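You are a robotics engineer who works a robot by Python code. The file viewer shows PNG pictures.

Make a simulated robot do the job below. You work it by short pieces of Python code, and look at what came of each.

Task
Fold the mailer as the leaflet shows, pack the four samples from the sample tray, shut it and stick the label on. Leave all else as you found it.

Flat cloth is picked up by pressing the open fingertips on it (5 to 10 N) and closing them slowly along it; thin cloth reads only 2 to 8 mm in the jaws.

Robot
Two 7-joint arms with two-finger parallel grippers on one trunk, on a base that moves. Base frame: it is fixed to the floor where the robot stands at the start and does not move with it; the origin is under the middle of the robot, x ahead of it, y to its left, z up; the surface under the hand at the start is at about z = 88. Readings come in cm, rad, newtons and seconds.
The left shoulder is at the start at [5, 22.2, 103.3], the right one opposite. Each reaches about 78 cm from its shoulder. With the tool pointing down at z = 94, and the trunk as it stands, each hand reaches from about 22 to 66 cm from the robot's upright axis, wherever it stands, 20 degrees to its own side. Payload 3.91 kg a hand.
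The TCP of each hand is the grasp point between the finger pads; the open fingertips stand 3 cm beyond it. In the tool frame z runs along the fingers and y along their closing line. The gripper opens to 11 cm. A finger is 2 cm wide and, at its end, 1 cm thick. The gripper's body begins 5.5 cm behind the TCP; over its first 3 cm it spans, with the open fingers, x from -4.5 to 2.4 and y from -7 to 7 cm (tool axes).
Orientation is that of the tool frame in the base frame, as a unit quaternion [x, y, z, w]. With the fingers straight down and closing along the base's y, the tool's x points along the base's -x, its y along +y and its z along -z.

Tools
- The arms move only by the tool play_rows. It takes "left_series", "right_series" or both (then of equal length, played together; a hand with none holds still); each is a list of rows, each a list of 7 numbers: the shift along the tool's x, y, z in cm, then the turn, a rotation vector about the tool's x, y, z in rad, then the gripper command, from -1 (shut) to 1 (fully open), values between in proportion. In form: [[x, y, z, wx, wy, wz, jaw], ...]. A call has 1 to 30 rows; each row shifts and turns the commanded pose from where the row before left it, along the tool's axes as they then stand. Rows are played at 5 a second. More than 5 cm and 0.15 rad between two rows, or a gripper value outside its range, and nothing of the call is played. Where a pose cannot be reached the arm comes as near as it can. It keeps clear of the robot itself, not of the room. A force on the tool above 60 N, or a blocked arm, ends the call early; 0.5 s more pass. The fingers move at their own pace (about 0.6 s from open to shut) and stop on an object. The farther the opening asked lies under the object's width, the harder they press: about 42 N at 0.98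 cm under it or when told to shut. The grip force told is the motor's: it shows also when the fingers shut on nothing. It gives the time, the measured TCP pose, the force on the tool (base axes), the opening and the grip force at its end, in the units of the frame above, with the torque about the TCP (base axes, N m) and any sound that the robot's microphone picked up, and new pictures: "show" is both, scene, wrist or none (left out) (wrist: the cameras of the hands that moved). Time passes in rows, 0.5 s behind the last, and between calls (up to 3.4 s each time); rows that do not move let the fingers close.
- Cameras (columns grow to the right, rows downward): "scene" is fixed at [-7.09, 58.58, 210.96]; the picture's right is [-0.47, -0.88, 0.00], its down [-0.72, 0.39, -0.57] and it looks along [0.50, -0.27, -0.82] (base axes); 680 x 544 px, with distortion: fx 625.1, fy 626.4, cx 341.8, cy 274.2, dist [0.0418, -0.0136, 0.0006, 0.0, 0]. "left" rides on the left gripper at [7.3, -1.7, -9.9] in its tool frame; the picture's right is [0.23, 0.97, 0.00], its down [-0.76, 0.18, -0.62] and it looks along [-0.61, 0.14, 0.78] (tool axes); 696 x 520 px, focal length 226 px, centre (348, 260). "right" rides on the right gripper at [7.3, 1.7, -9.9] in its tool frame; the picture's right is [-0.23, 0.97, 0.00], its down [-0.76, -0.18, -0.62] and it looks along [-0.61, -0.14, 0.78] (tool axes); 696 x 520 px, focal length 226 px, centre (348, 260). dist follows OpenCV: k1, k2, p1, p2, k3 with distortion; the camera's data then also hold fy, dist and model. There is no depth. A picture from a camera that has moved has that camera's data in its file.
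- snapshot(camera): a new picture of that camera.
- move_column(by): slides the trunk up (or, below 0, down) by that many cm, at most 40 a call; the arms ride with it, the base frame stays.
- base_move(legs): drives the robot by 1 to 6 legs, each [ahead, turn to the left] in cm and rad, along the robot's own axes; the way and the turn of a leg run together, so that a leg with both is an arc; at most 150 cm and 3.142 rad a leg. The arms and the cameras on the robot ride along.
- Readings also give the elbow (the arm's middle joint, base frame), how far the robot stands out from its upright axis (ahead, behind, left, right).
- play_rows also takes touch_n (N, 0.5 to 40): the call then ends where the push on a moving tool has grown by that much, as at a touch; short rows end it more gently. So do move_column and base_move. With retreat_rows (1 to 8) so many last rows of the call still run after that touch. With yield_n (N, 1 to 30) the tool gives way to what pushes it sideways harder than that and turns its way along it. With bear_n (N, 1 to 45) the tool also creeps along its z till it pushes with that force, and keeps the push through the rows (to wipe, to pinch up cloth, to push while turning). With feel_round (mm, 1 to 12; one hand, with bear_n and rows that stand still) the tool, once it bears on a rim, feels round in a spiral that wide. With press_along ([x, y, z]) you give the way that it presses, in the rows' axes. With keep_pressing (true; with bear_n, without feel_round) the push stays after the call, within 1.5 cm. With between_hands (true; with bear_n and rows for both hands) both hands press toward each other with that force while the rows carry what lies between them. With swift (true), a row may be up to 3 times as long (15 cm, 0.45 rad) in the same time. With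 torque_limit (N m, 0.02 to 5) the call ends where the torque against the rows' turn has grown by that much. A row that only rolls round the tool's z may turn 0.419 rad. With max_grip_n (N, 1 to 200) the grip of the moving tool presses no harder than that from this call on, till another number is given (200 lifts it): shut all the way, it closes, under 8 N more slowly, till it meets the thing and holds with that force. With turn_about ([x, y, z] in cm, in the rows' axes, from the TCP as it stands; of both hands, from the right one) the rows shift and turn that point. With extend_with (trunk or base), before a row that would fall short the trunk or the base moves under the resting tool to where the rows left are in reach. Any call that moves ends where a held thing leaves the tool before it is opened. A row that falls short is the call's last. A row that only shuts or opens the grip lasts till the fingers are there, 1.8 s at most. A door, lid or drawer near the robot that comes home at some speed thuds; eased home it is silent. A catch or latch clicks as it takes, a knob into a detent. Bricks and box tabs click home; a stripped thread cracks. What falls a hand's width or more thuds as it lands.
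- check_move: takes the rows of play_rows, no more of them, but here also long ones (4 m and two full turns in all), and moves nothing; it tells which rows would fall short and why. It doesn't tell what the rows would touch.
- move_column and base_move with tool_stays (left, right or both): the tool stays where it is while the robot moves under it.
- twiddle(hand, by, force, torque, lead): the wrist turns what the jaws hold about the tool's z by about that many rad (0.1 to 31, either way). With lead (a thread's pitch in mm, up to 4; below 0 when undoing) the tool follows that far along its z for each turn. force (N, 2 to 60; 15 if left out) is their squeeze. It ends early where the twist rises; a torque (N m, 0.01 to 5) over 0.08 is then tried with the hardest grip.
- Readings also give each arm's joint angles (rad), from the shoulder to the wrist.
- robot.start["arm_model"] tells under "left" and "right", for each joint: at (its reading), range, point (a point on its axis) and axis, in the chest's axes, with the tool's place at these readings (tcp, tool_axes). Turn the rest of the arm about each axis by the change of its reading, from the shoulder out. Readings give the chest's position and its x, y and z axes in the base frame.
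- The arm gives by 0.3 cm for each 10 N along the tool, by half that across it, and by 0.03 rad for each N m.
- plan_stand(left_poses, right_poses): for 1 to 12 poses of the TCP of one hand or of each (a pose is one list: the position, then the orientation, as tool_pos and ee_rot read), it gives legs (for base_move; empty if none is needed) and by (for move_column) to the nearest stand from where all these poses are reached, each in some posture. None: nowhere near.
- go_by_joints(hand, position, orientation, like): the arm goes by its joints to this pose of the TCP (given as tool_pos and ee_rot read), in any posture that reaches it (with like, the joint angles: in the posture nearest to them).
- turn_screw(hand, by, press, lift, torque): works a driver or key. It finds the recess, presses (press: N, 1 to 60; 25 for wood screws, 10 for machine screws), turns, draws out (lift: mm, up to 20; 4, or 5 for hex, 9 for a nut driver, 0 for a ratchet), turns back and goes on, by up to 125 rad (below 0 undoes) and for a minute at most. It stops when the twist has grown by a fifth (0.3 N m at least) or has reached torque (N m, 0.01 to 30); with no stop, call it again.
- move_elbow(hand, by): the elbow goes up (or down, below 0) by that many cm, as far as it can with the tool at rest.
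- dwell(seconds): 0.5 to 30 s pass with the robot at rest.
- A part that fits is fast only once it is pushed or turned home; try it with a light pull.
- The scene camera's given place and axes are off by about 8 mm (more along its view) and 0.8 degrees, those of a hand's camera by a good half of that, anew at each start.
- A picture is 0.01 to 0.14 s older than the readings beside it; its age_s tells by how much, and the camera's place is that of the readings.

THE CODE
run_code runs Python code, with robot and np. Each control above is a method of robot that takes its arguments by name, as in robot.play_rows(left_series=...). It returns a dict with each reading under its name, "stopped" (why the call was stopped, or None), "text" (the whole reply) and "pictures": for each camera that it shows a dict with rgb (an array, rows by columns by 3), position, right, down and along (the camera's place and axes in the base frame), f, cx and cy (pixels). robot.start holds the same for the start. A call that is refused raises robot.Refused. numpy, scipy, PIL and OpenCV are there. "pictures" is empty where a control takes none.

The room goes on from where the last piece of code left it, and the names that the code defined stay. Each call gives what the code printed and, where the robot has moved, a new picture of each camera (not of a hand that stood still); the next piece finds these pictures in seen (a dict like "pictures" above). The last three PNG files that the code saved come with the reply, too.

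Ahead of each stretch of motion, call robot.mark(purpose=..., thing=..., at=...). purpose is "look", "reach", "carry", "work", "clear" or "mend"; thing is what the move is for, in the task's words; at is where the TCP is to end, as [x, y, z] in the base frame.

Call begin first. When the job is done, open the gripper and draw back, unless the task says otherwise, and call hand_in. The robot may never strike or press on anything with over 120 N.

Request:
begin()

```text
The code runs in /workdir/runs/start0.
time_s: 0.0
left_tool_pos: [30.35, 47.15, 110.92]
left_ee_rot: [0.0, 1.0, 0.0, -0.001]
left_contact_force: [0.8, -0.1, -0.4]
left_ft_torque: [0.01, 0.0, -0.01]
left_finger_gap: 11.01
left_gripper_force: 0.1
left_joint angles: [0.206, 2.1, 0.18, 1.56, 2.122, -1.936, 0.087]
left_elbow: [3.77, 47.67, 118.67]
right_tool_pos: [40.22, 2.59, 111.57]
right_ee_rot: [-0.001, 1.0, 0.0, 0.0]
right_contact_force: [-0.6, 0.6, 0.2]
right_ft_torque: [0.02, -0.01, 0.02]
right_finger_gap: 10.97
right_gripper_force: 0.2
right_joint angles: [2.054, 0.044, -1.288, 1.171, -1.203, 2.011, -1.861]
right_elbow: [31.08, -21.72, 117.58]
trunk travel left (down, up): [-27.5, 20.7]
robot x, y, heading: [0.12, 0.01, -0.004]
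stands out: [44.7, 29.3, 54.1, 29.3]
chest position: [-0.01, -0.03, 103.31]
chest axes: [[1.0, 0.0, 0.0], [0.0, 1.0, 0.0], [0.0, 0.0, 1.0]]
at 0 s; pictures: scene, right, left
```

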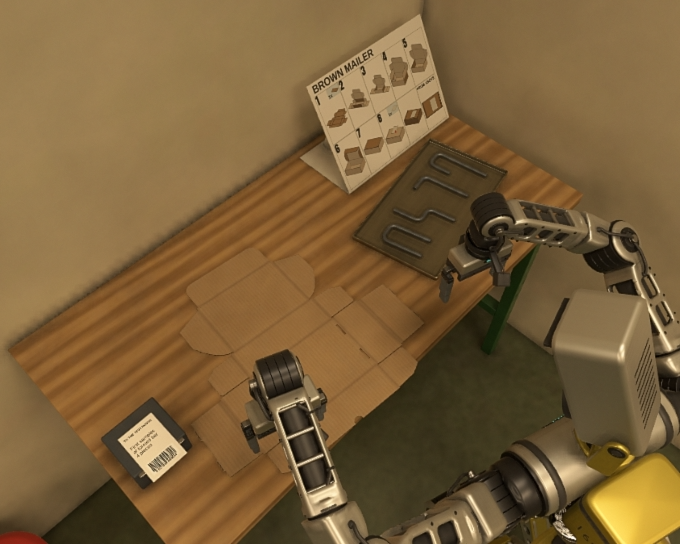

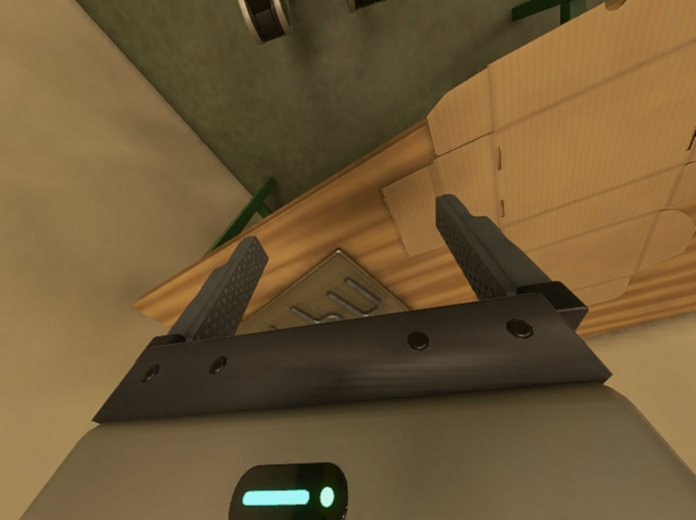

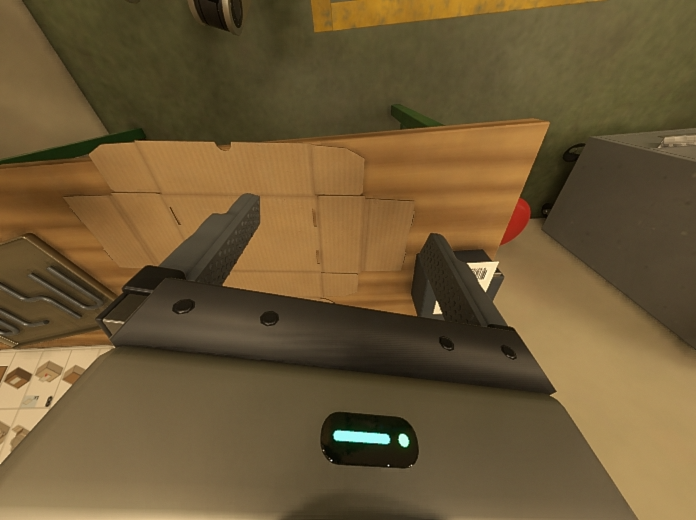

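```python
from PIL import Image
import cv2
print(robot.start.keys())
P=robot.start['pictures']
for k in P: print(k,{a:b for a,b in P[k].items() if a!='rgb'})
def up(img,box,s,name):
    im=Image.fromarray(img).crop(box); im=im.resize((im.width*s,im.height*s),Image.LANCZOS); im.save(name)
up(P['scene']['rgb'],(290,5,470,205),6,'leaf.png')
up(P['scene']['rgb'],(160,230,440,490),4,'blank.png')
up(P['scene']['rgb'],(340,125,520,290),6,'tray.png')
print(robot.start['arm_model'])
```

```text
dict_keys(['stopped', 'text', 'time_s', 'left_tool_pos', 'left_ee_rot', 'left_contact_force', 'left_ft_torque', 'left_finger_gap', 'left_gripper_force', 'left_joint angles', 'left_elbow', 'right_tool_pos', 'right_ee_rot', 'right_contact_force', 'right_ft_torque', 'right_finger_gap', 'right_gripper_force', 'right_joint angles', 'right_elbow', 'trunk travel left (down, up)', 'robot x, y, heading', 'stands out', 'chest position', 'chest axes', 'pictures', 'arm_model'])
scene {'position': array([ -7.09,  58.58, 210.96]), 'right': array([-0.4741, -0.8805,  0.    ]), 'down': array([-0.7214,  0.3884, -0.5733]), 'along': array([ 0.5048, -0.2718, -0.8193]), 'f': 625.1, 'cx': 341.8, 'cy': 274.2, 'fy': 626.4, 'dist': array([ 0.0418, -0.0136,  0.0006,  0.    ,  0.    ]), 'model': 'radial', 'age_s': 0.029}
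right {'position': array([ 32.91,   4.29, 121.66]), 'right': array([2.255e-01, 9.743e-01, 7.000e-04]), 'down': array([ 0.7615, -0.1768,  0.6235]), 'along': array([ 0.6075, -0.1402, -0.7818]), 'f': 225.9, 'cx': 348.0, 'cy': 260.0, 'age_s': 0.027}
left {'position': array([ 22.98,  45.47, 120.84]), 'right': array([-2.269e-01,  9.739e-01, -8.000e-04]), 'down': array([0.7603, 0.1776, 0.6248]), 'along': array([ 0.6086,  0.1412, -0.7808]), 'f': 225.9, 'cx': 348.0, 'cy': 260.0, 'age_s': 0.021}
{'left': {'at': [0.20525, 2.09928, 0.18012, 1.56015, 2.12249, -1.93557, 0.08744], 'range': [[-1.15192, 2.96706], [-0.40143, 2.56563], [-2.56563, 2.56563], [0.03491, 2.51327], [-2.86234, 2.86234], [-2.00713, 2.00713], [-3.00197, 3.00197]], 'point': [[5.0, 15.78, 0.0], [5.0, 22.22, 0.0], [4.08, 29.93, 4.41], [3.81, 47.74, 15.39], [12.16, 48.72, 19.67], [30.38, 47.13, 26.66], [30.38, 47.14, 21.16]], 'axis': [[0.0, -1.0, 0.0], [0.979, 0.0, 0.2038], [0.1028, -0.8636, -0.4936], [0.3486, 0.4961, -0.7952], [-0.9305, 0.0812, -0.3573], [-0.0868, -0.9962, -0.0003], [-0.0006, -0.0003, 1.0]], 'slides': [False, False, False, False, False, False, False], 'tcp': [30.39, 47.14, 7.66], 'tool_axes': [[-1.0, -0.0006, -0.0006], [-0.0006, 1.0, 0.0003], [0.0006, 0.0003, -1.0]]}, 'right': {'at': [2.05513, 0.04311, -1.28718, 1.17164, -1.20323, 2.00992, -1.86035], 'range': [[-1.15192, 2.96706], [-0.40143, 2.56563], [-2.56563, 2.56563], [0.03491, 2.51327], [-2.86234, 2.86234], [-2.00713, 2.00713], [-3.00197, 3.00197]], 'point': [[5.0, -15.78, 0.0], [5.0, -22.22, 0.0], [12.89, -22.61, 4.15], [31.13, -21.59, 14.38], [35.2, -14.42, 18.96], [40.24, 2.55, 27.31], [40.24, 2.56, 21.81]], 'axis': [[0.0, -1.0, 0.0], [0.4656, 0.0, -0.885], [0.8842, -0.0432, 0.4651], [-0.4577, -0.2795, 0.8441], [0.2574, 0.867, 0.4267], [-0.9587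, 0.2845, 0.0002], [0.0003, 0.0017, -1.0]], 'slides': [False, False, False, False, False, False, False], 'tcp': [40.25, 2.59, 8.31], 'tool_axes': [[-1.0, -0.001, -0.0003], [-0.001, 1.0, 0.0017], [0.0003, 0.0017, -1.0]]}}
at 0 s; pictures: leaf.png, blank.png, tray.png
```

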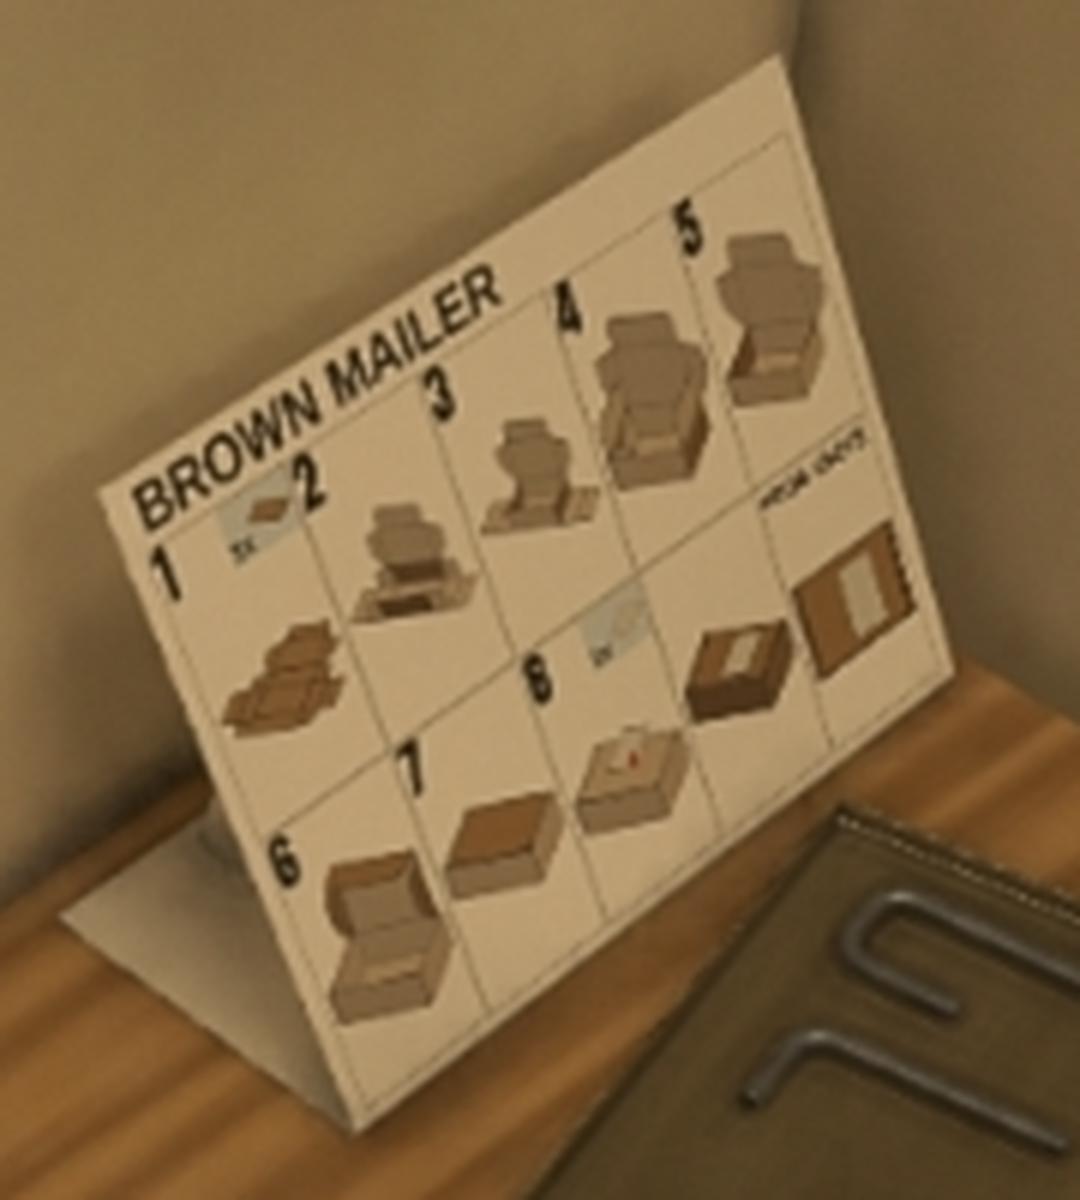

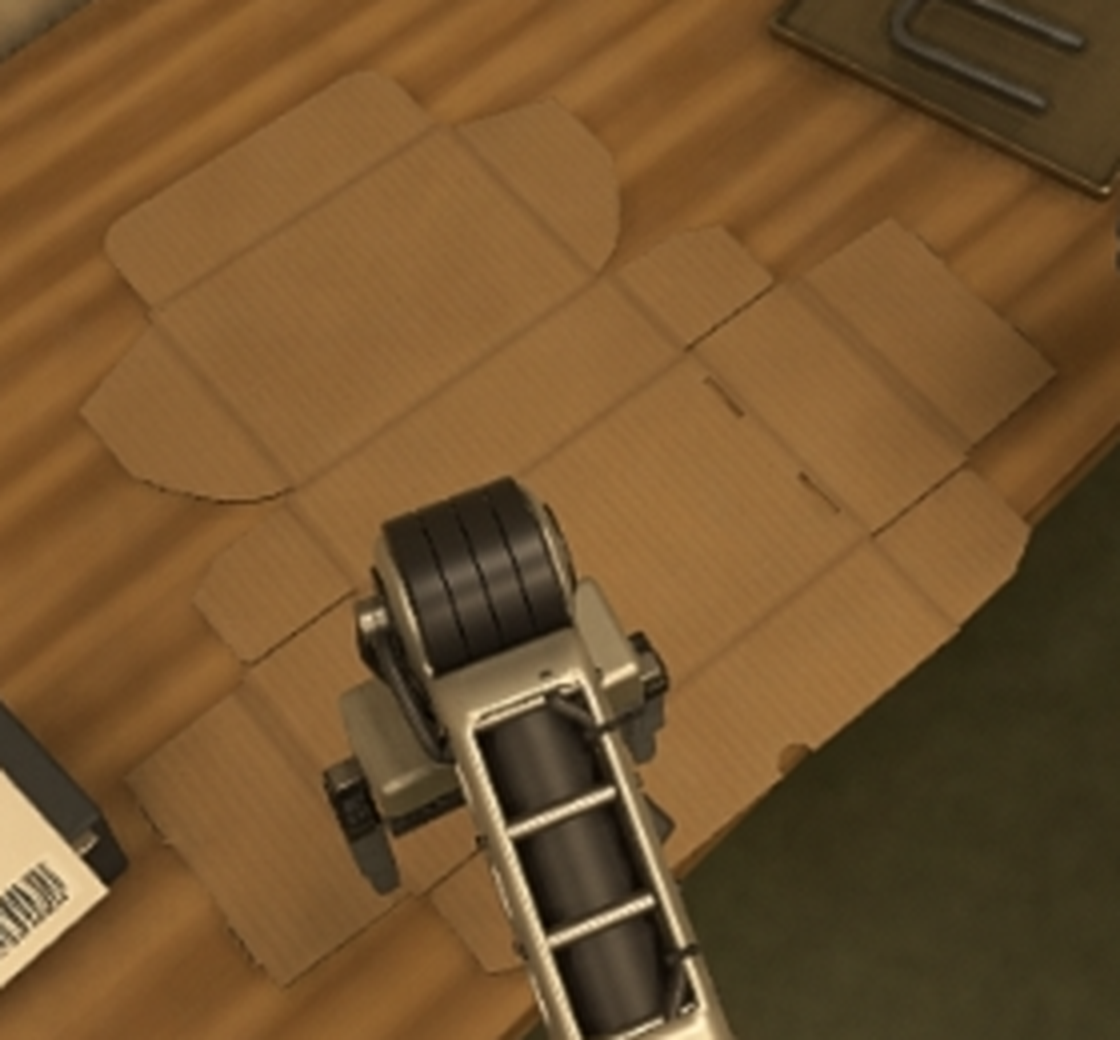

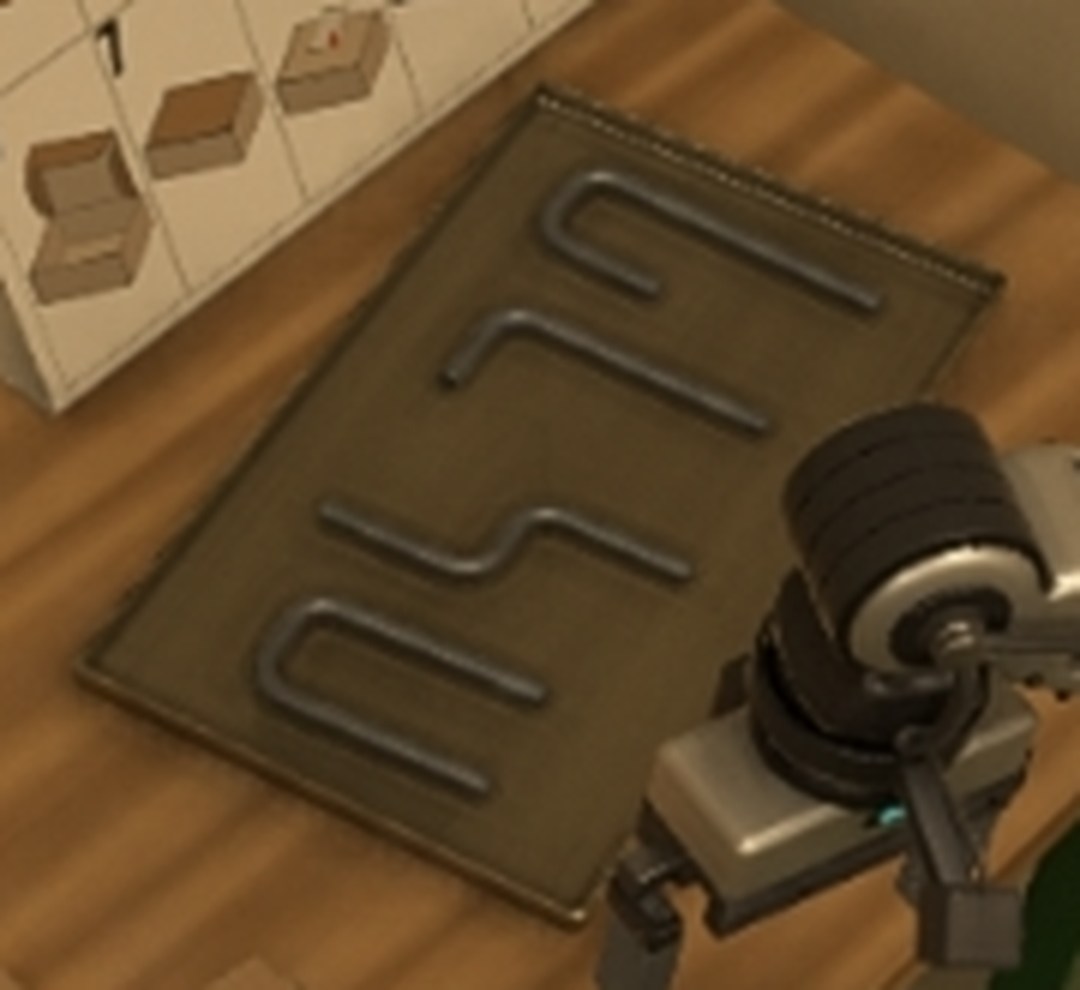

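```python
from scipy.spatial.transform import Rotation as Rot
def proj(c,X):
    X=np.asarray(X,float); d=X-np.asarray(c['position'])
    z=d@np.asarray(c['along']); x=d@np.asarray(c['right'])/z; y=d@np.asarray(c['down'])/z
    if 'dist' in c and c['dist'] is not None:
        k1,k2,p1,p2,k3=c['dist']; r2=x*x+y*y; k=1+k1*r2+k2*r2*r2+k3*r2**3
        x,y=x*k+2*p1*x*y+p2*(r2+2*x*x), y*k+p1*(r2+2*y*y)+2*p2*x*y
    u=c['f']*x+c['cx']; v=c.get('fy',c['f'])*y+c['cy']
    u=np.where(z>0,u,-1e4)
    return np.stack([u,v],-1)
def ray(c,u,v):
    x=(u-c['cx'])/c['f']; y=(v-c['cy'])/c.get('fy',c['f'])
    if 'dist' in c and c['dist'] is not None:
        p=cv2.undistortPoints(np.array([[[x,y]]],float),np.eye(3),np.array(c['dist'],float))[0,0]; x,y=p
    d=np.asarray(c['along'])+x*np.asarray(c['right'])+y*np.asarray(c['down'])
    return d/np.linalg.norm(d)
def onz(c,u,v,z):
    d=ray(c,u,v); p=np.asarray(c['position']); return p+d*(z-p[2])/d[2]
def tri(*obs):
    A=np.zeros((3,3));b=np.zeros(3)
    for c,u,v in obs:
        d=ray(c,u,v);M=np.eye(3)-np.outer(d,d);A+=M;b+=M@np.asarray(c['position'])
    X=np.linalg.solve(A,b)
    return X,[np.round(proj(c,X)-[u,v],1) for c,u,v in obs]
def top(c,z,xr,yr,s,name=None,grid=5,img=None,gain=1.0):
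    # picture: up = +x, left = +y
    xs=np.arange(xr[1],xr[0],-1/s); ys=np.arange(yr[1],yr[0],-1/s)
    Y,X=np.meshgrid(ys,xs); uv=proj(c,np.stack([X,Y,np.full_like(X,z)],-1)).astype(np.float32)
    im=cv2.remap(c['rgb'] if img is None else img,uv[...,0],uv[...,1],cv2.INTER_CUBIC)
    im=np.clip(im.astype(float)*gain,0,255).astype(np.uint8).copy()
    if grid:
        for x in range(int(np.ceil(xr[0]/grid))*grid,int(xr[1])+1,grid):
            r=int(round((xr[1]-x)*s)); cv2.putText(im,str(x),(2,r+4),0,0.45,(255,255,0),1)
            for y in range(int(np.ceil(yr[0]/grid))*grid,int(yr[1])+1,grid):
                cc=int(round((yr[1]-y)*s)); cv2.drawMarker(im,(cc,r),(0,255,255),cv2.MARKER_CROSS,6,1)
        for y in range(int(np.ceil(yr[0]/grid))*grid,int(yr[1])+1,grid):
            cc=int(round((yr[1]-y)*s)); cv2.putText(im,str(y),(cc-8,12),0,0.45,(255,255,0),1)
    if name: Image.fromarray(im).save(name)
    return im
def avg(cam,n=8):
    L=[]
    for i in range(n):
        r=robot.snapshot(camera=cam); c=r['pictures'][cam]; L.append(c['rgb'].astype(float))
    c=dict(c); c['rgb']=np.clip(np.mean(L,0)+0.5,0,255).astype(np.uint8); return c
S0=avg('scene',6);L0=avg('left',4);R0=avg('right',4)
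top(S0,88,(15,95),(-45,100),9,'top.png',gain=1.3)
top(L0,88,(15,75),(0,90),13,'topL.png')
top(R0,88,(15,75),(-20,70),13,'topR.png')
print(robot.snapshot(camera='scene')['text'])
```

```text
taken
at 0 s; pictures: top.png, topL.png, topR.png
```

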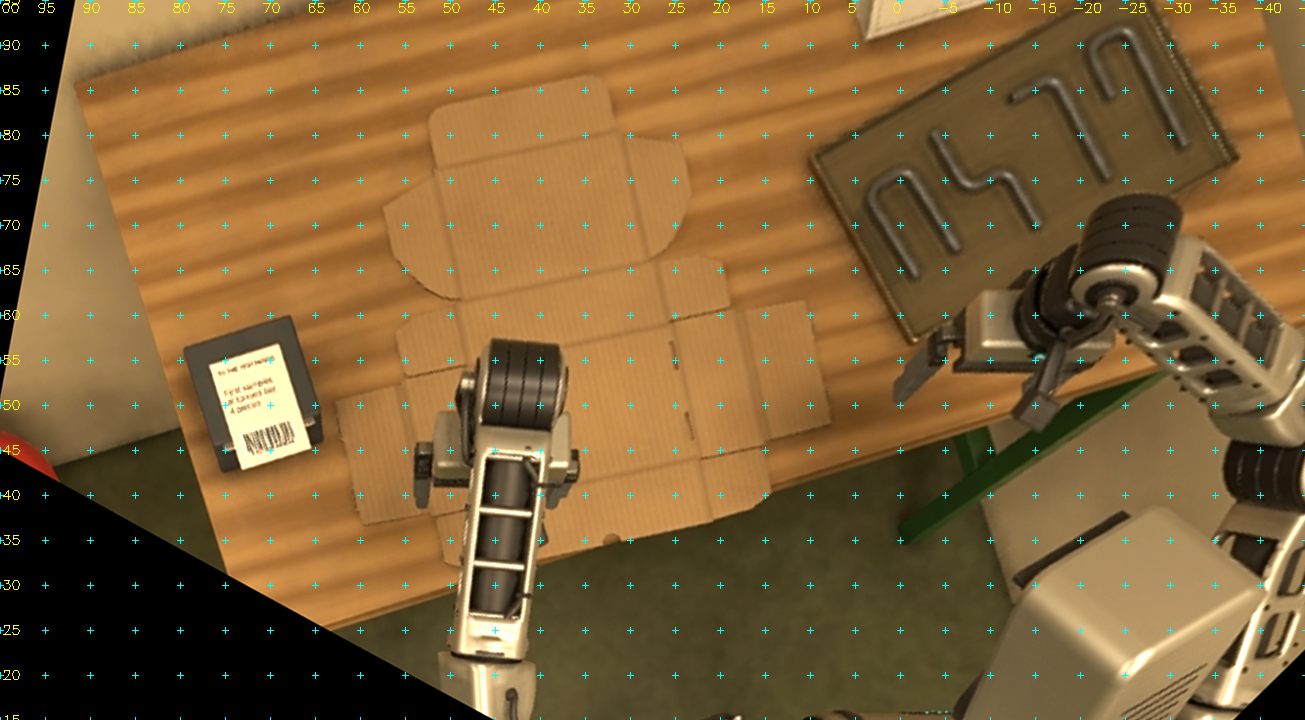

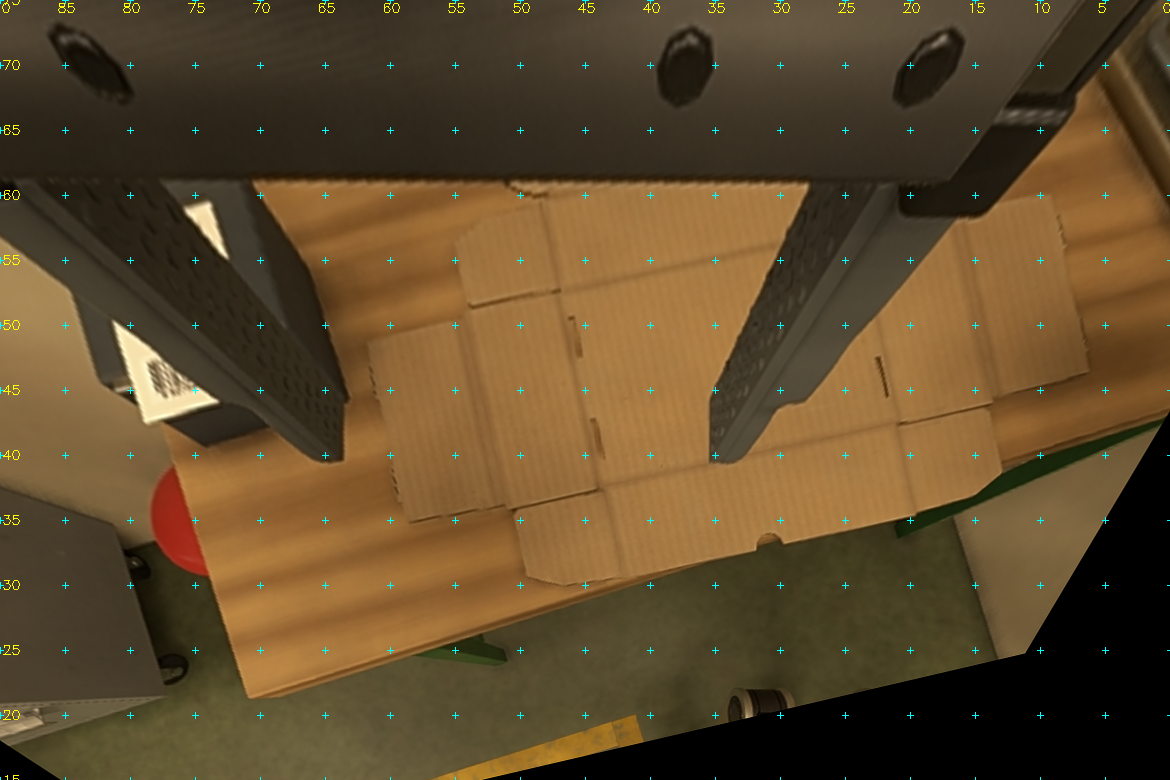

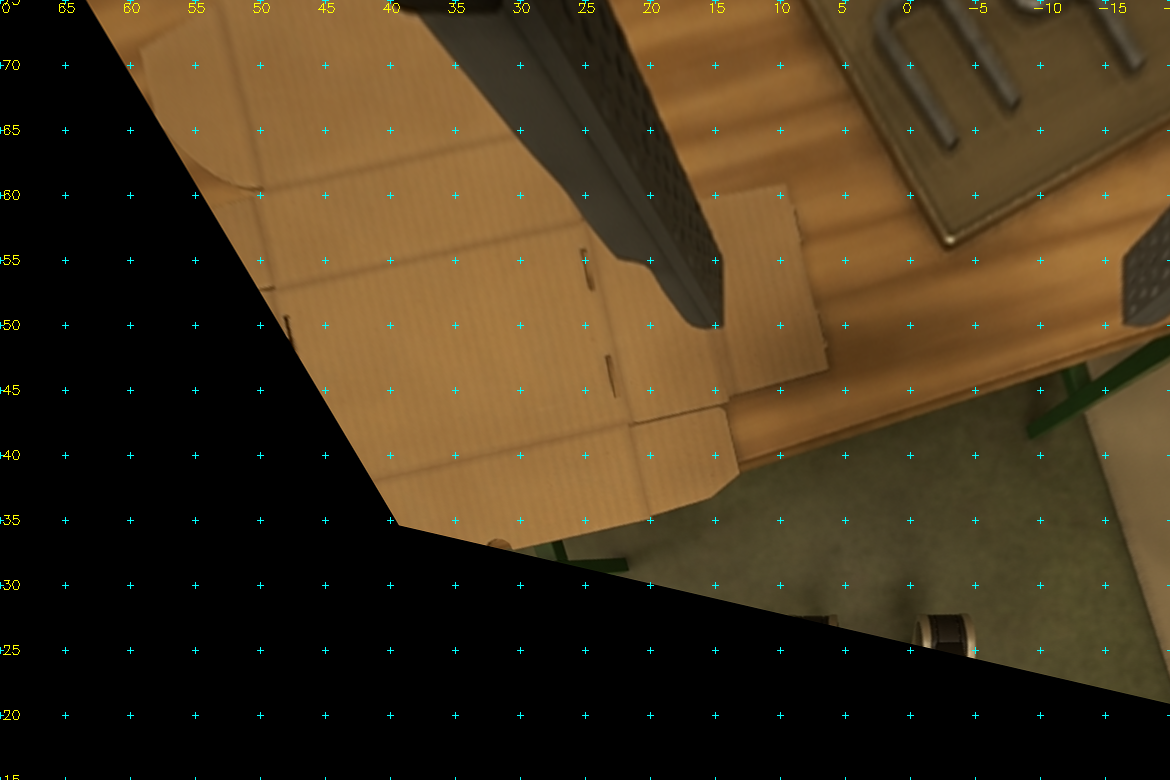

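```python
S0=avg('scene',24)
src=np.array([[98,487],[779,54],[956,675],[355,1135]])/6+[290,5]-0.5+0.5/6
W,H=1800,1250
M=cv2.getPerspectiveTransform(src.astype(np.float32),np.array([[0,0],[W,0],[W,H],[0,H]],np.float32))
im=cv2.warpPerspective(S0['rgb'],M,(W,H),flags=cv2.INTER_LANCZOS4).astype(float)
bl=cv2.GaussianBlur(im,(0,0),10); im=np.clip((im+0.8*(im-bl))*1.3,0,255).astype(np.uint8)
Image.fromarray(im).save('leafr.png')
up(S0['rgb'],(95,390,200,500),9,'label.png')
up(L0['rgb'],(0,330,130,470),8,'leafL.png')
```

```text
at 0 s; pictures: leafr.png, label.png, leafL.png
```

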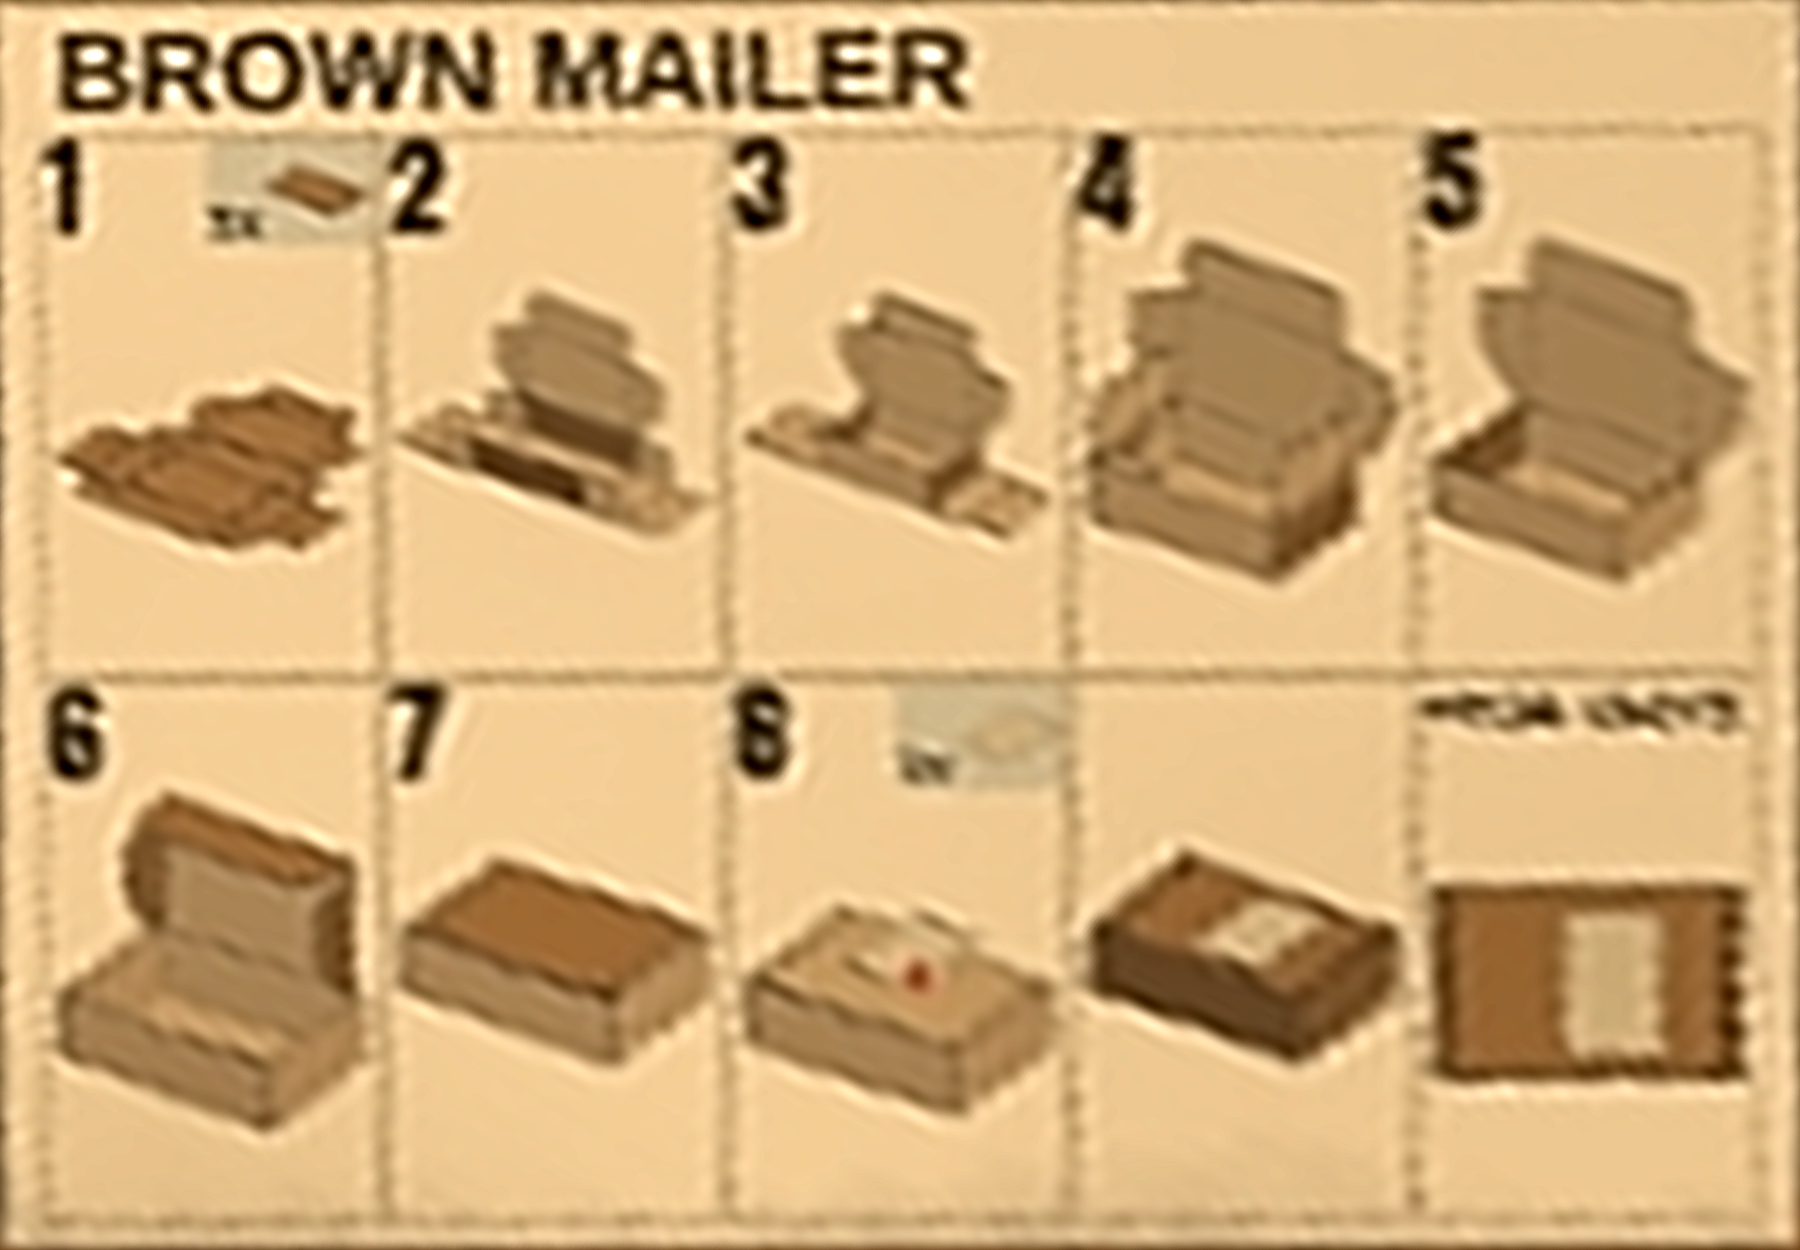

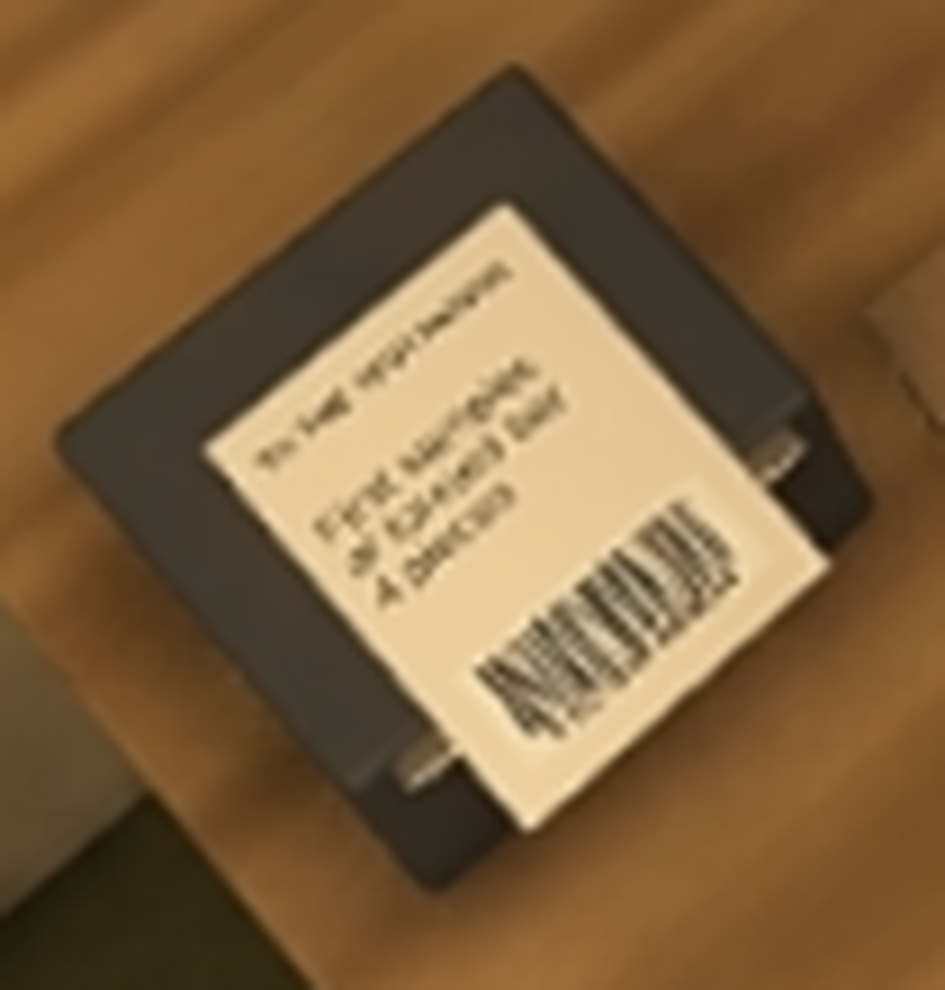

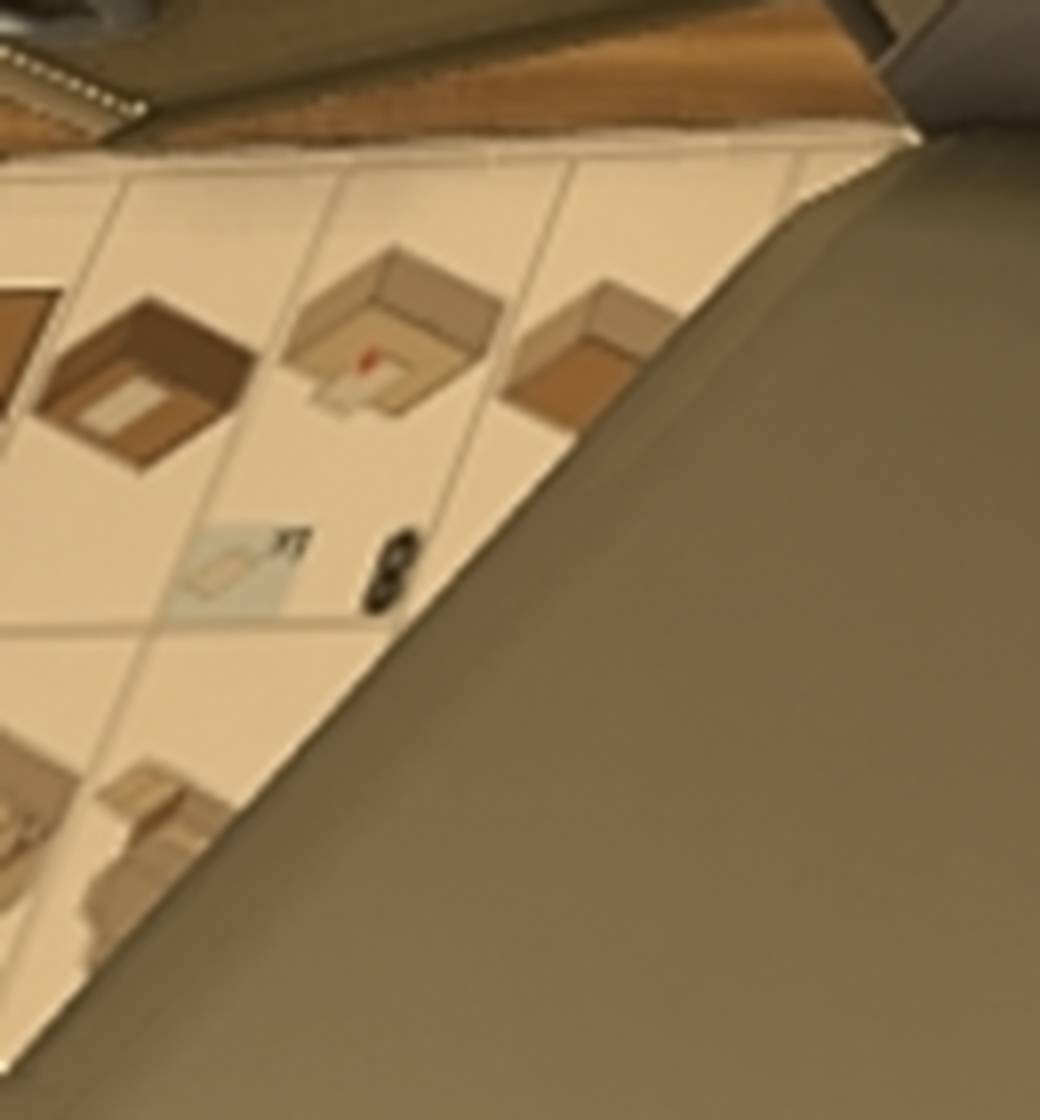

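```python
L0=avg('left',12);R0=avg('right',12)
up(L0['rgb'],(290,130,510,320),6,'a.png')
up(L0['rgb'],(50,130,290,320),6,'b.png')
up(R0['rgb'],(370,0,696,330),4,'c.png')
```

```text
at 0 s; pictures: a.png, b.png, c.png
```

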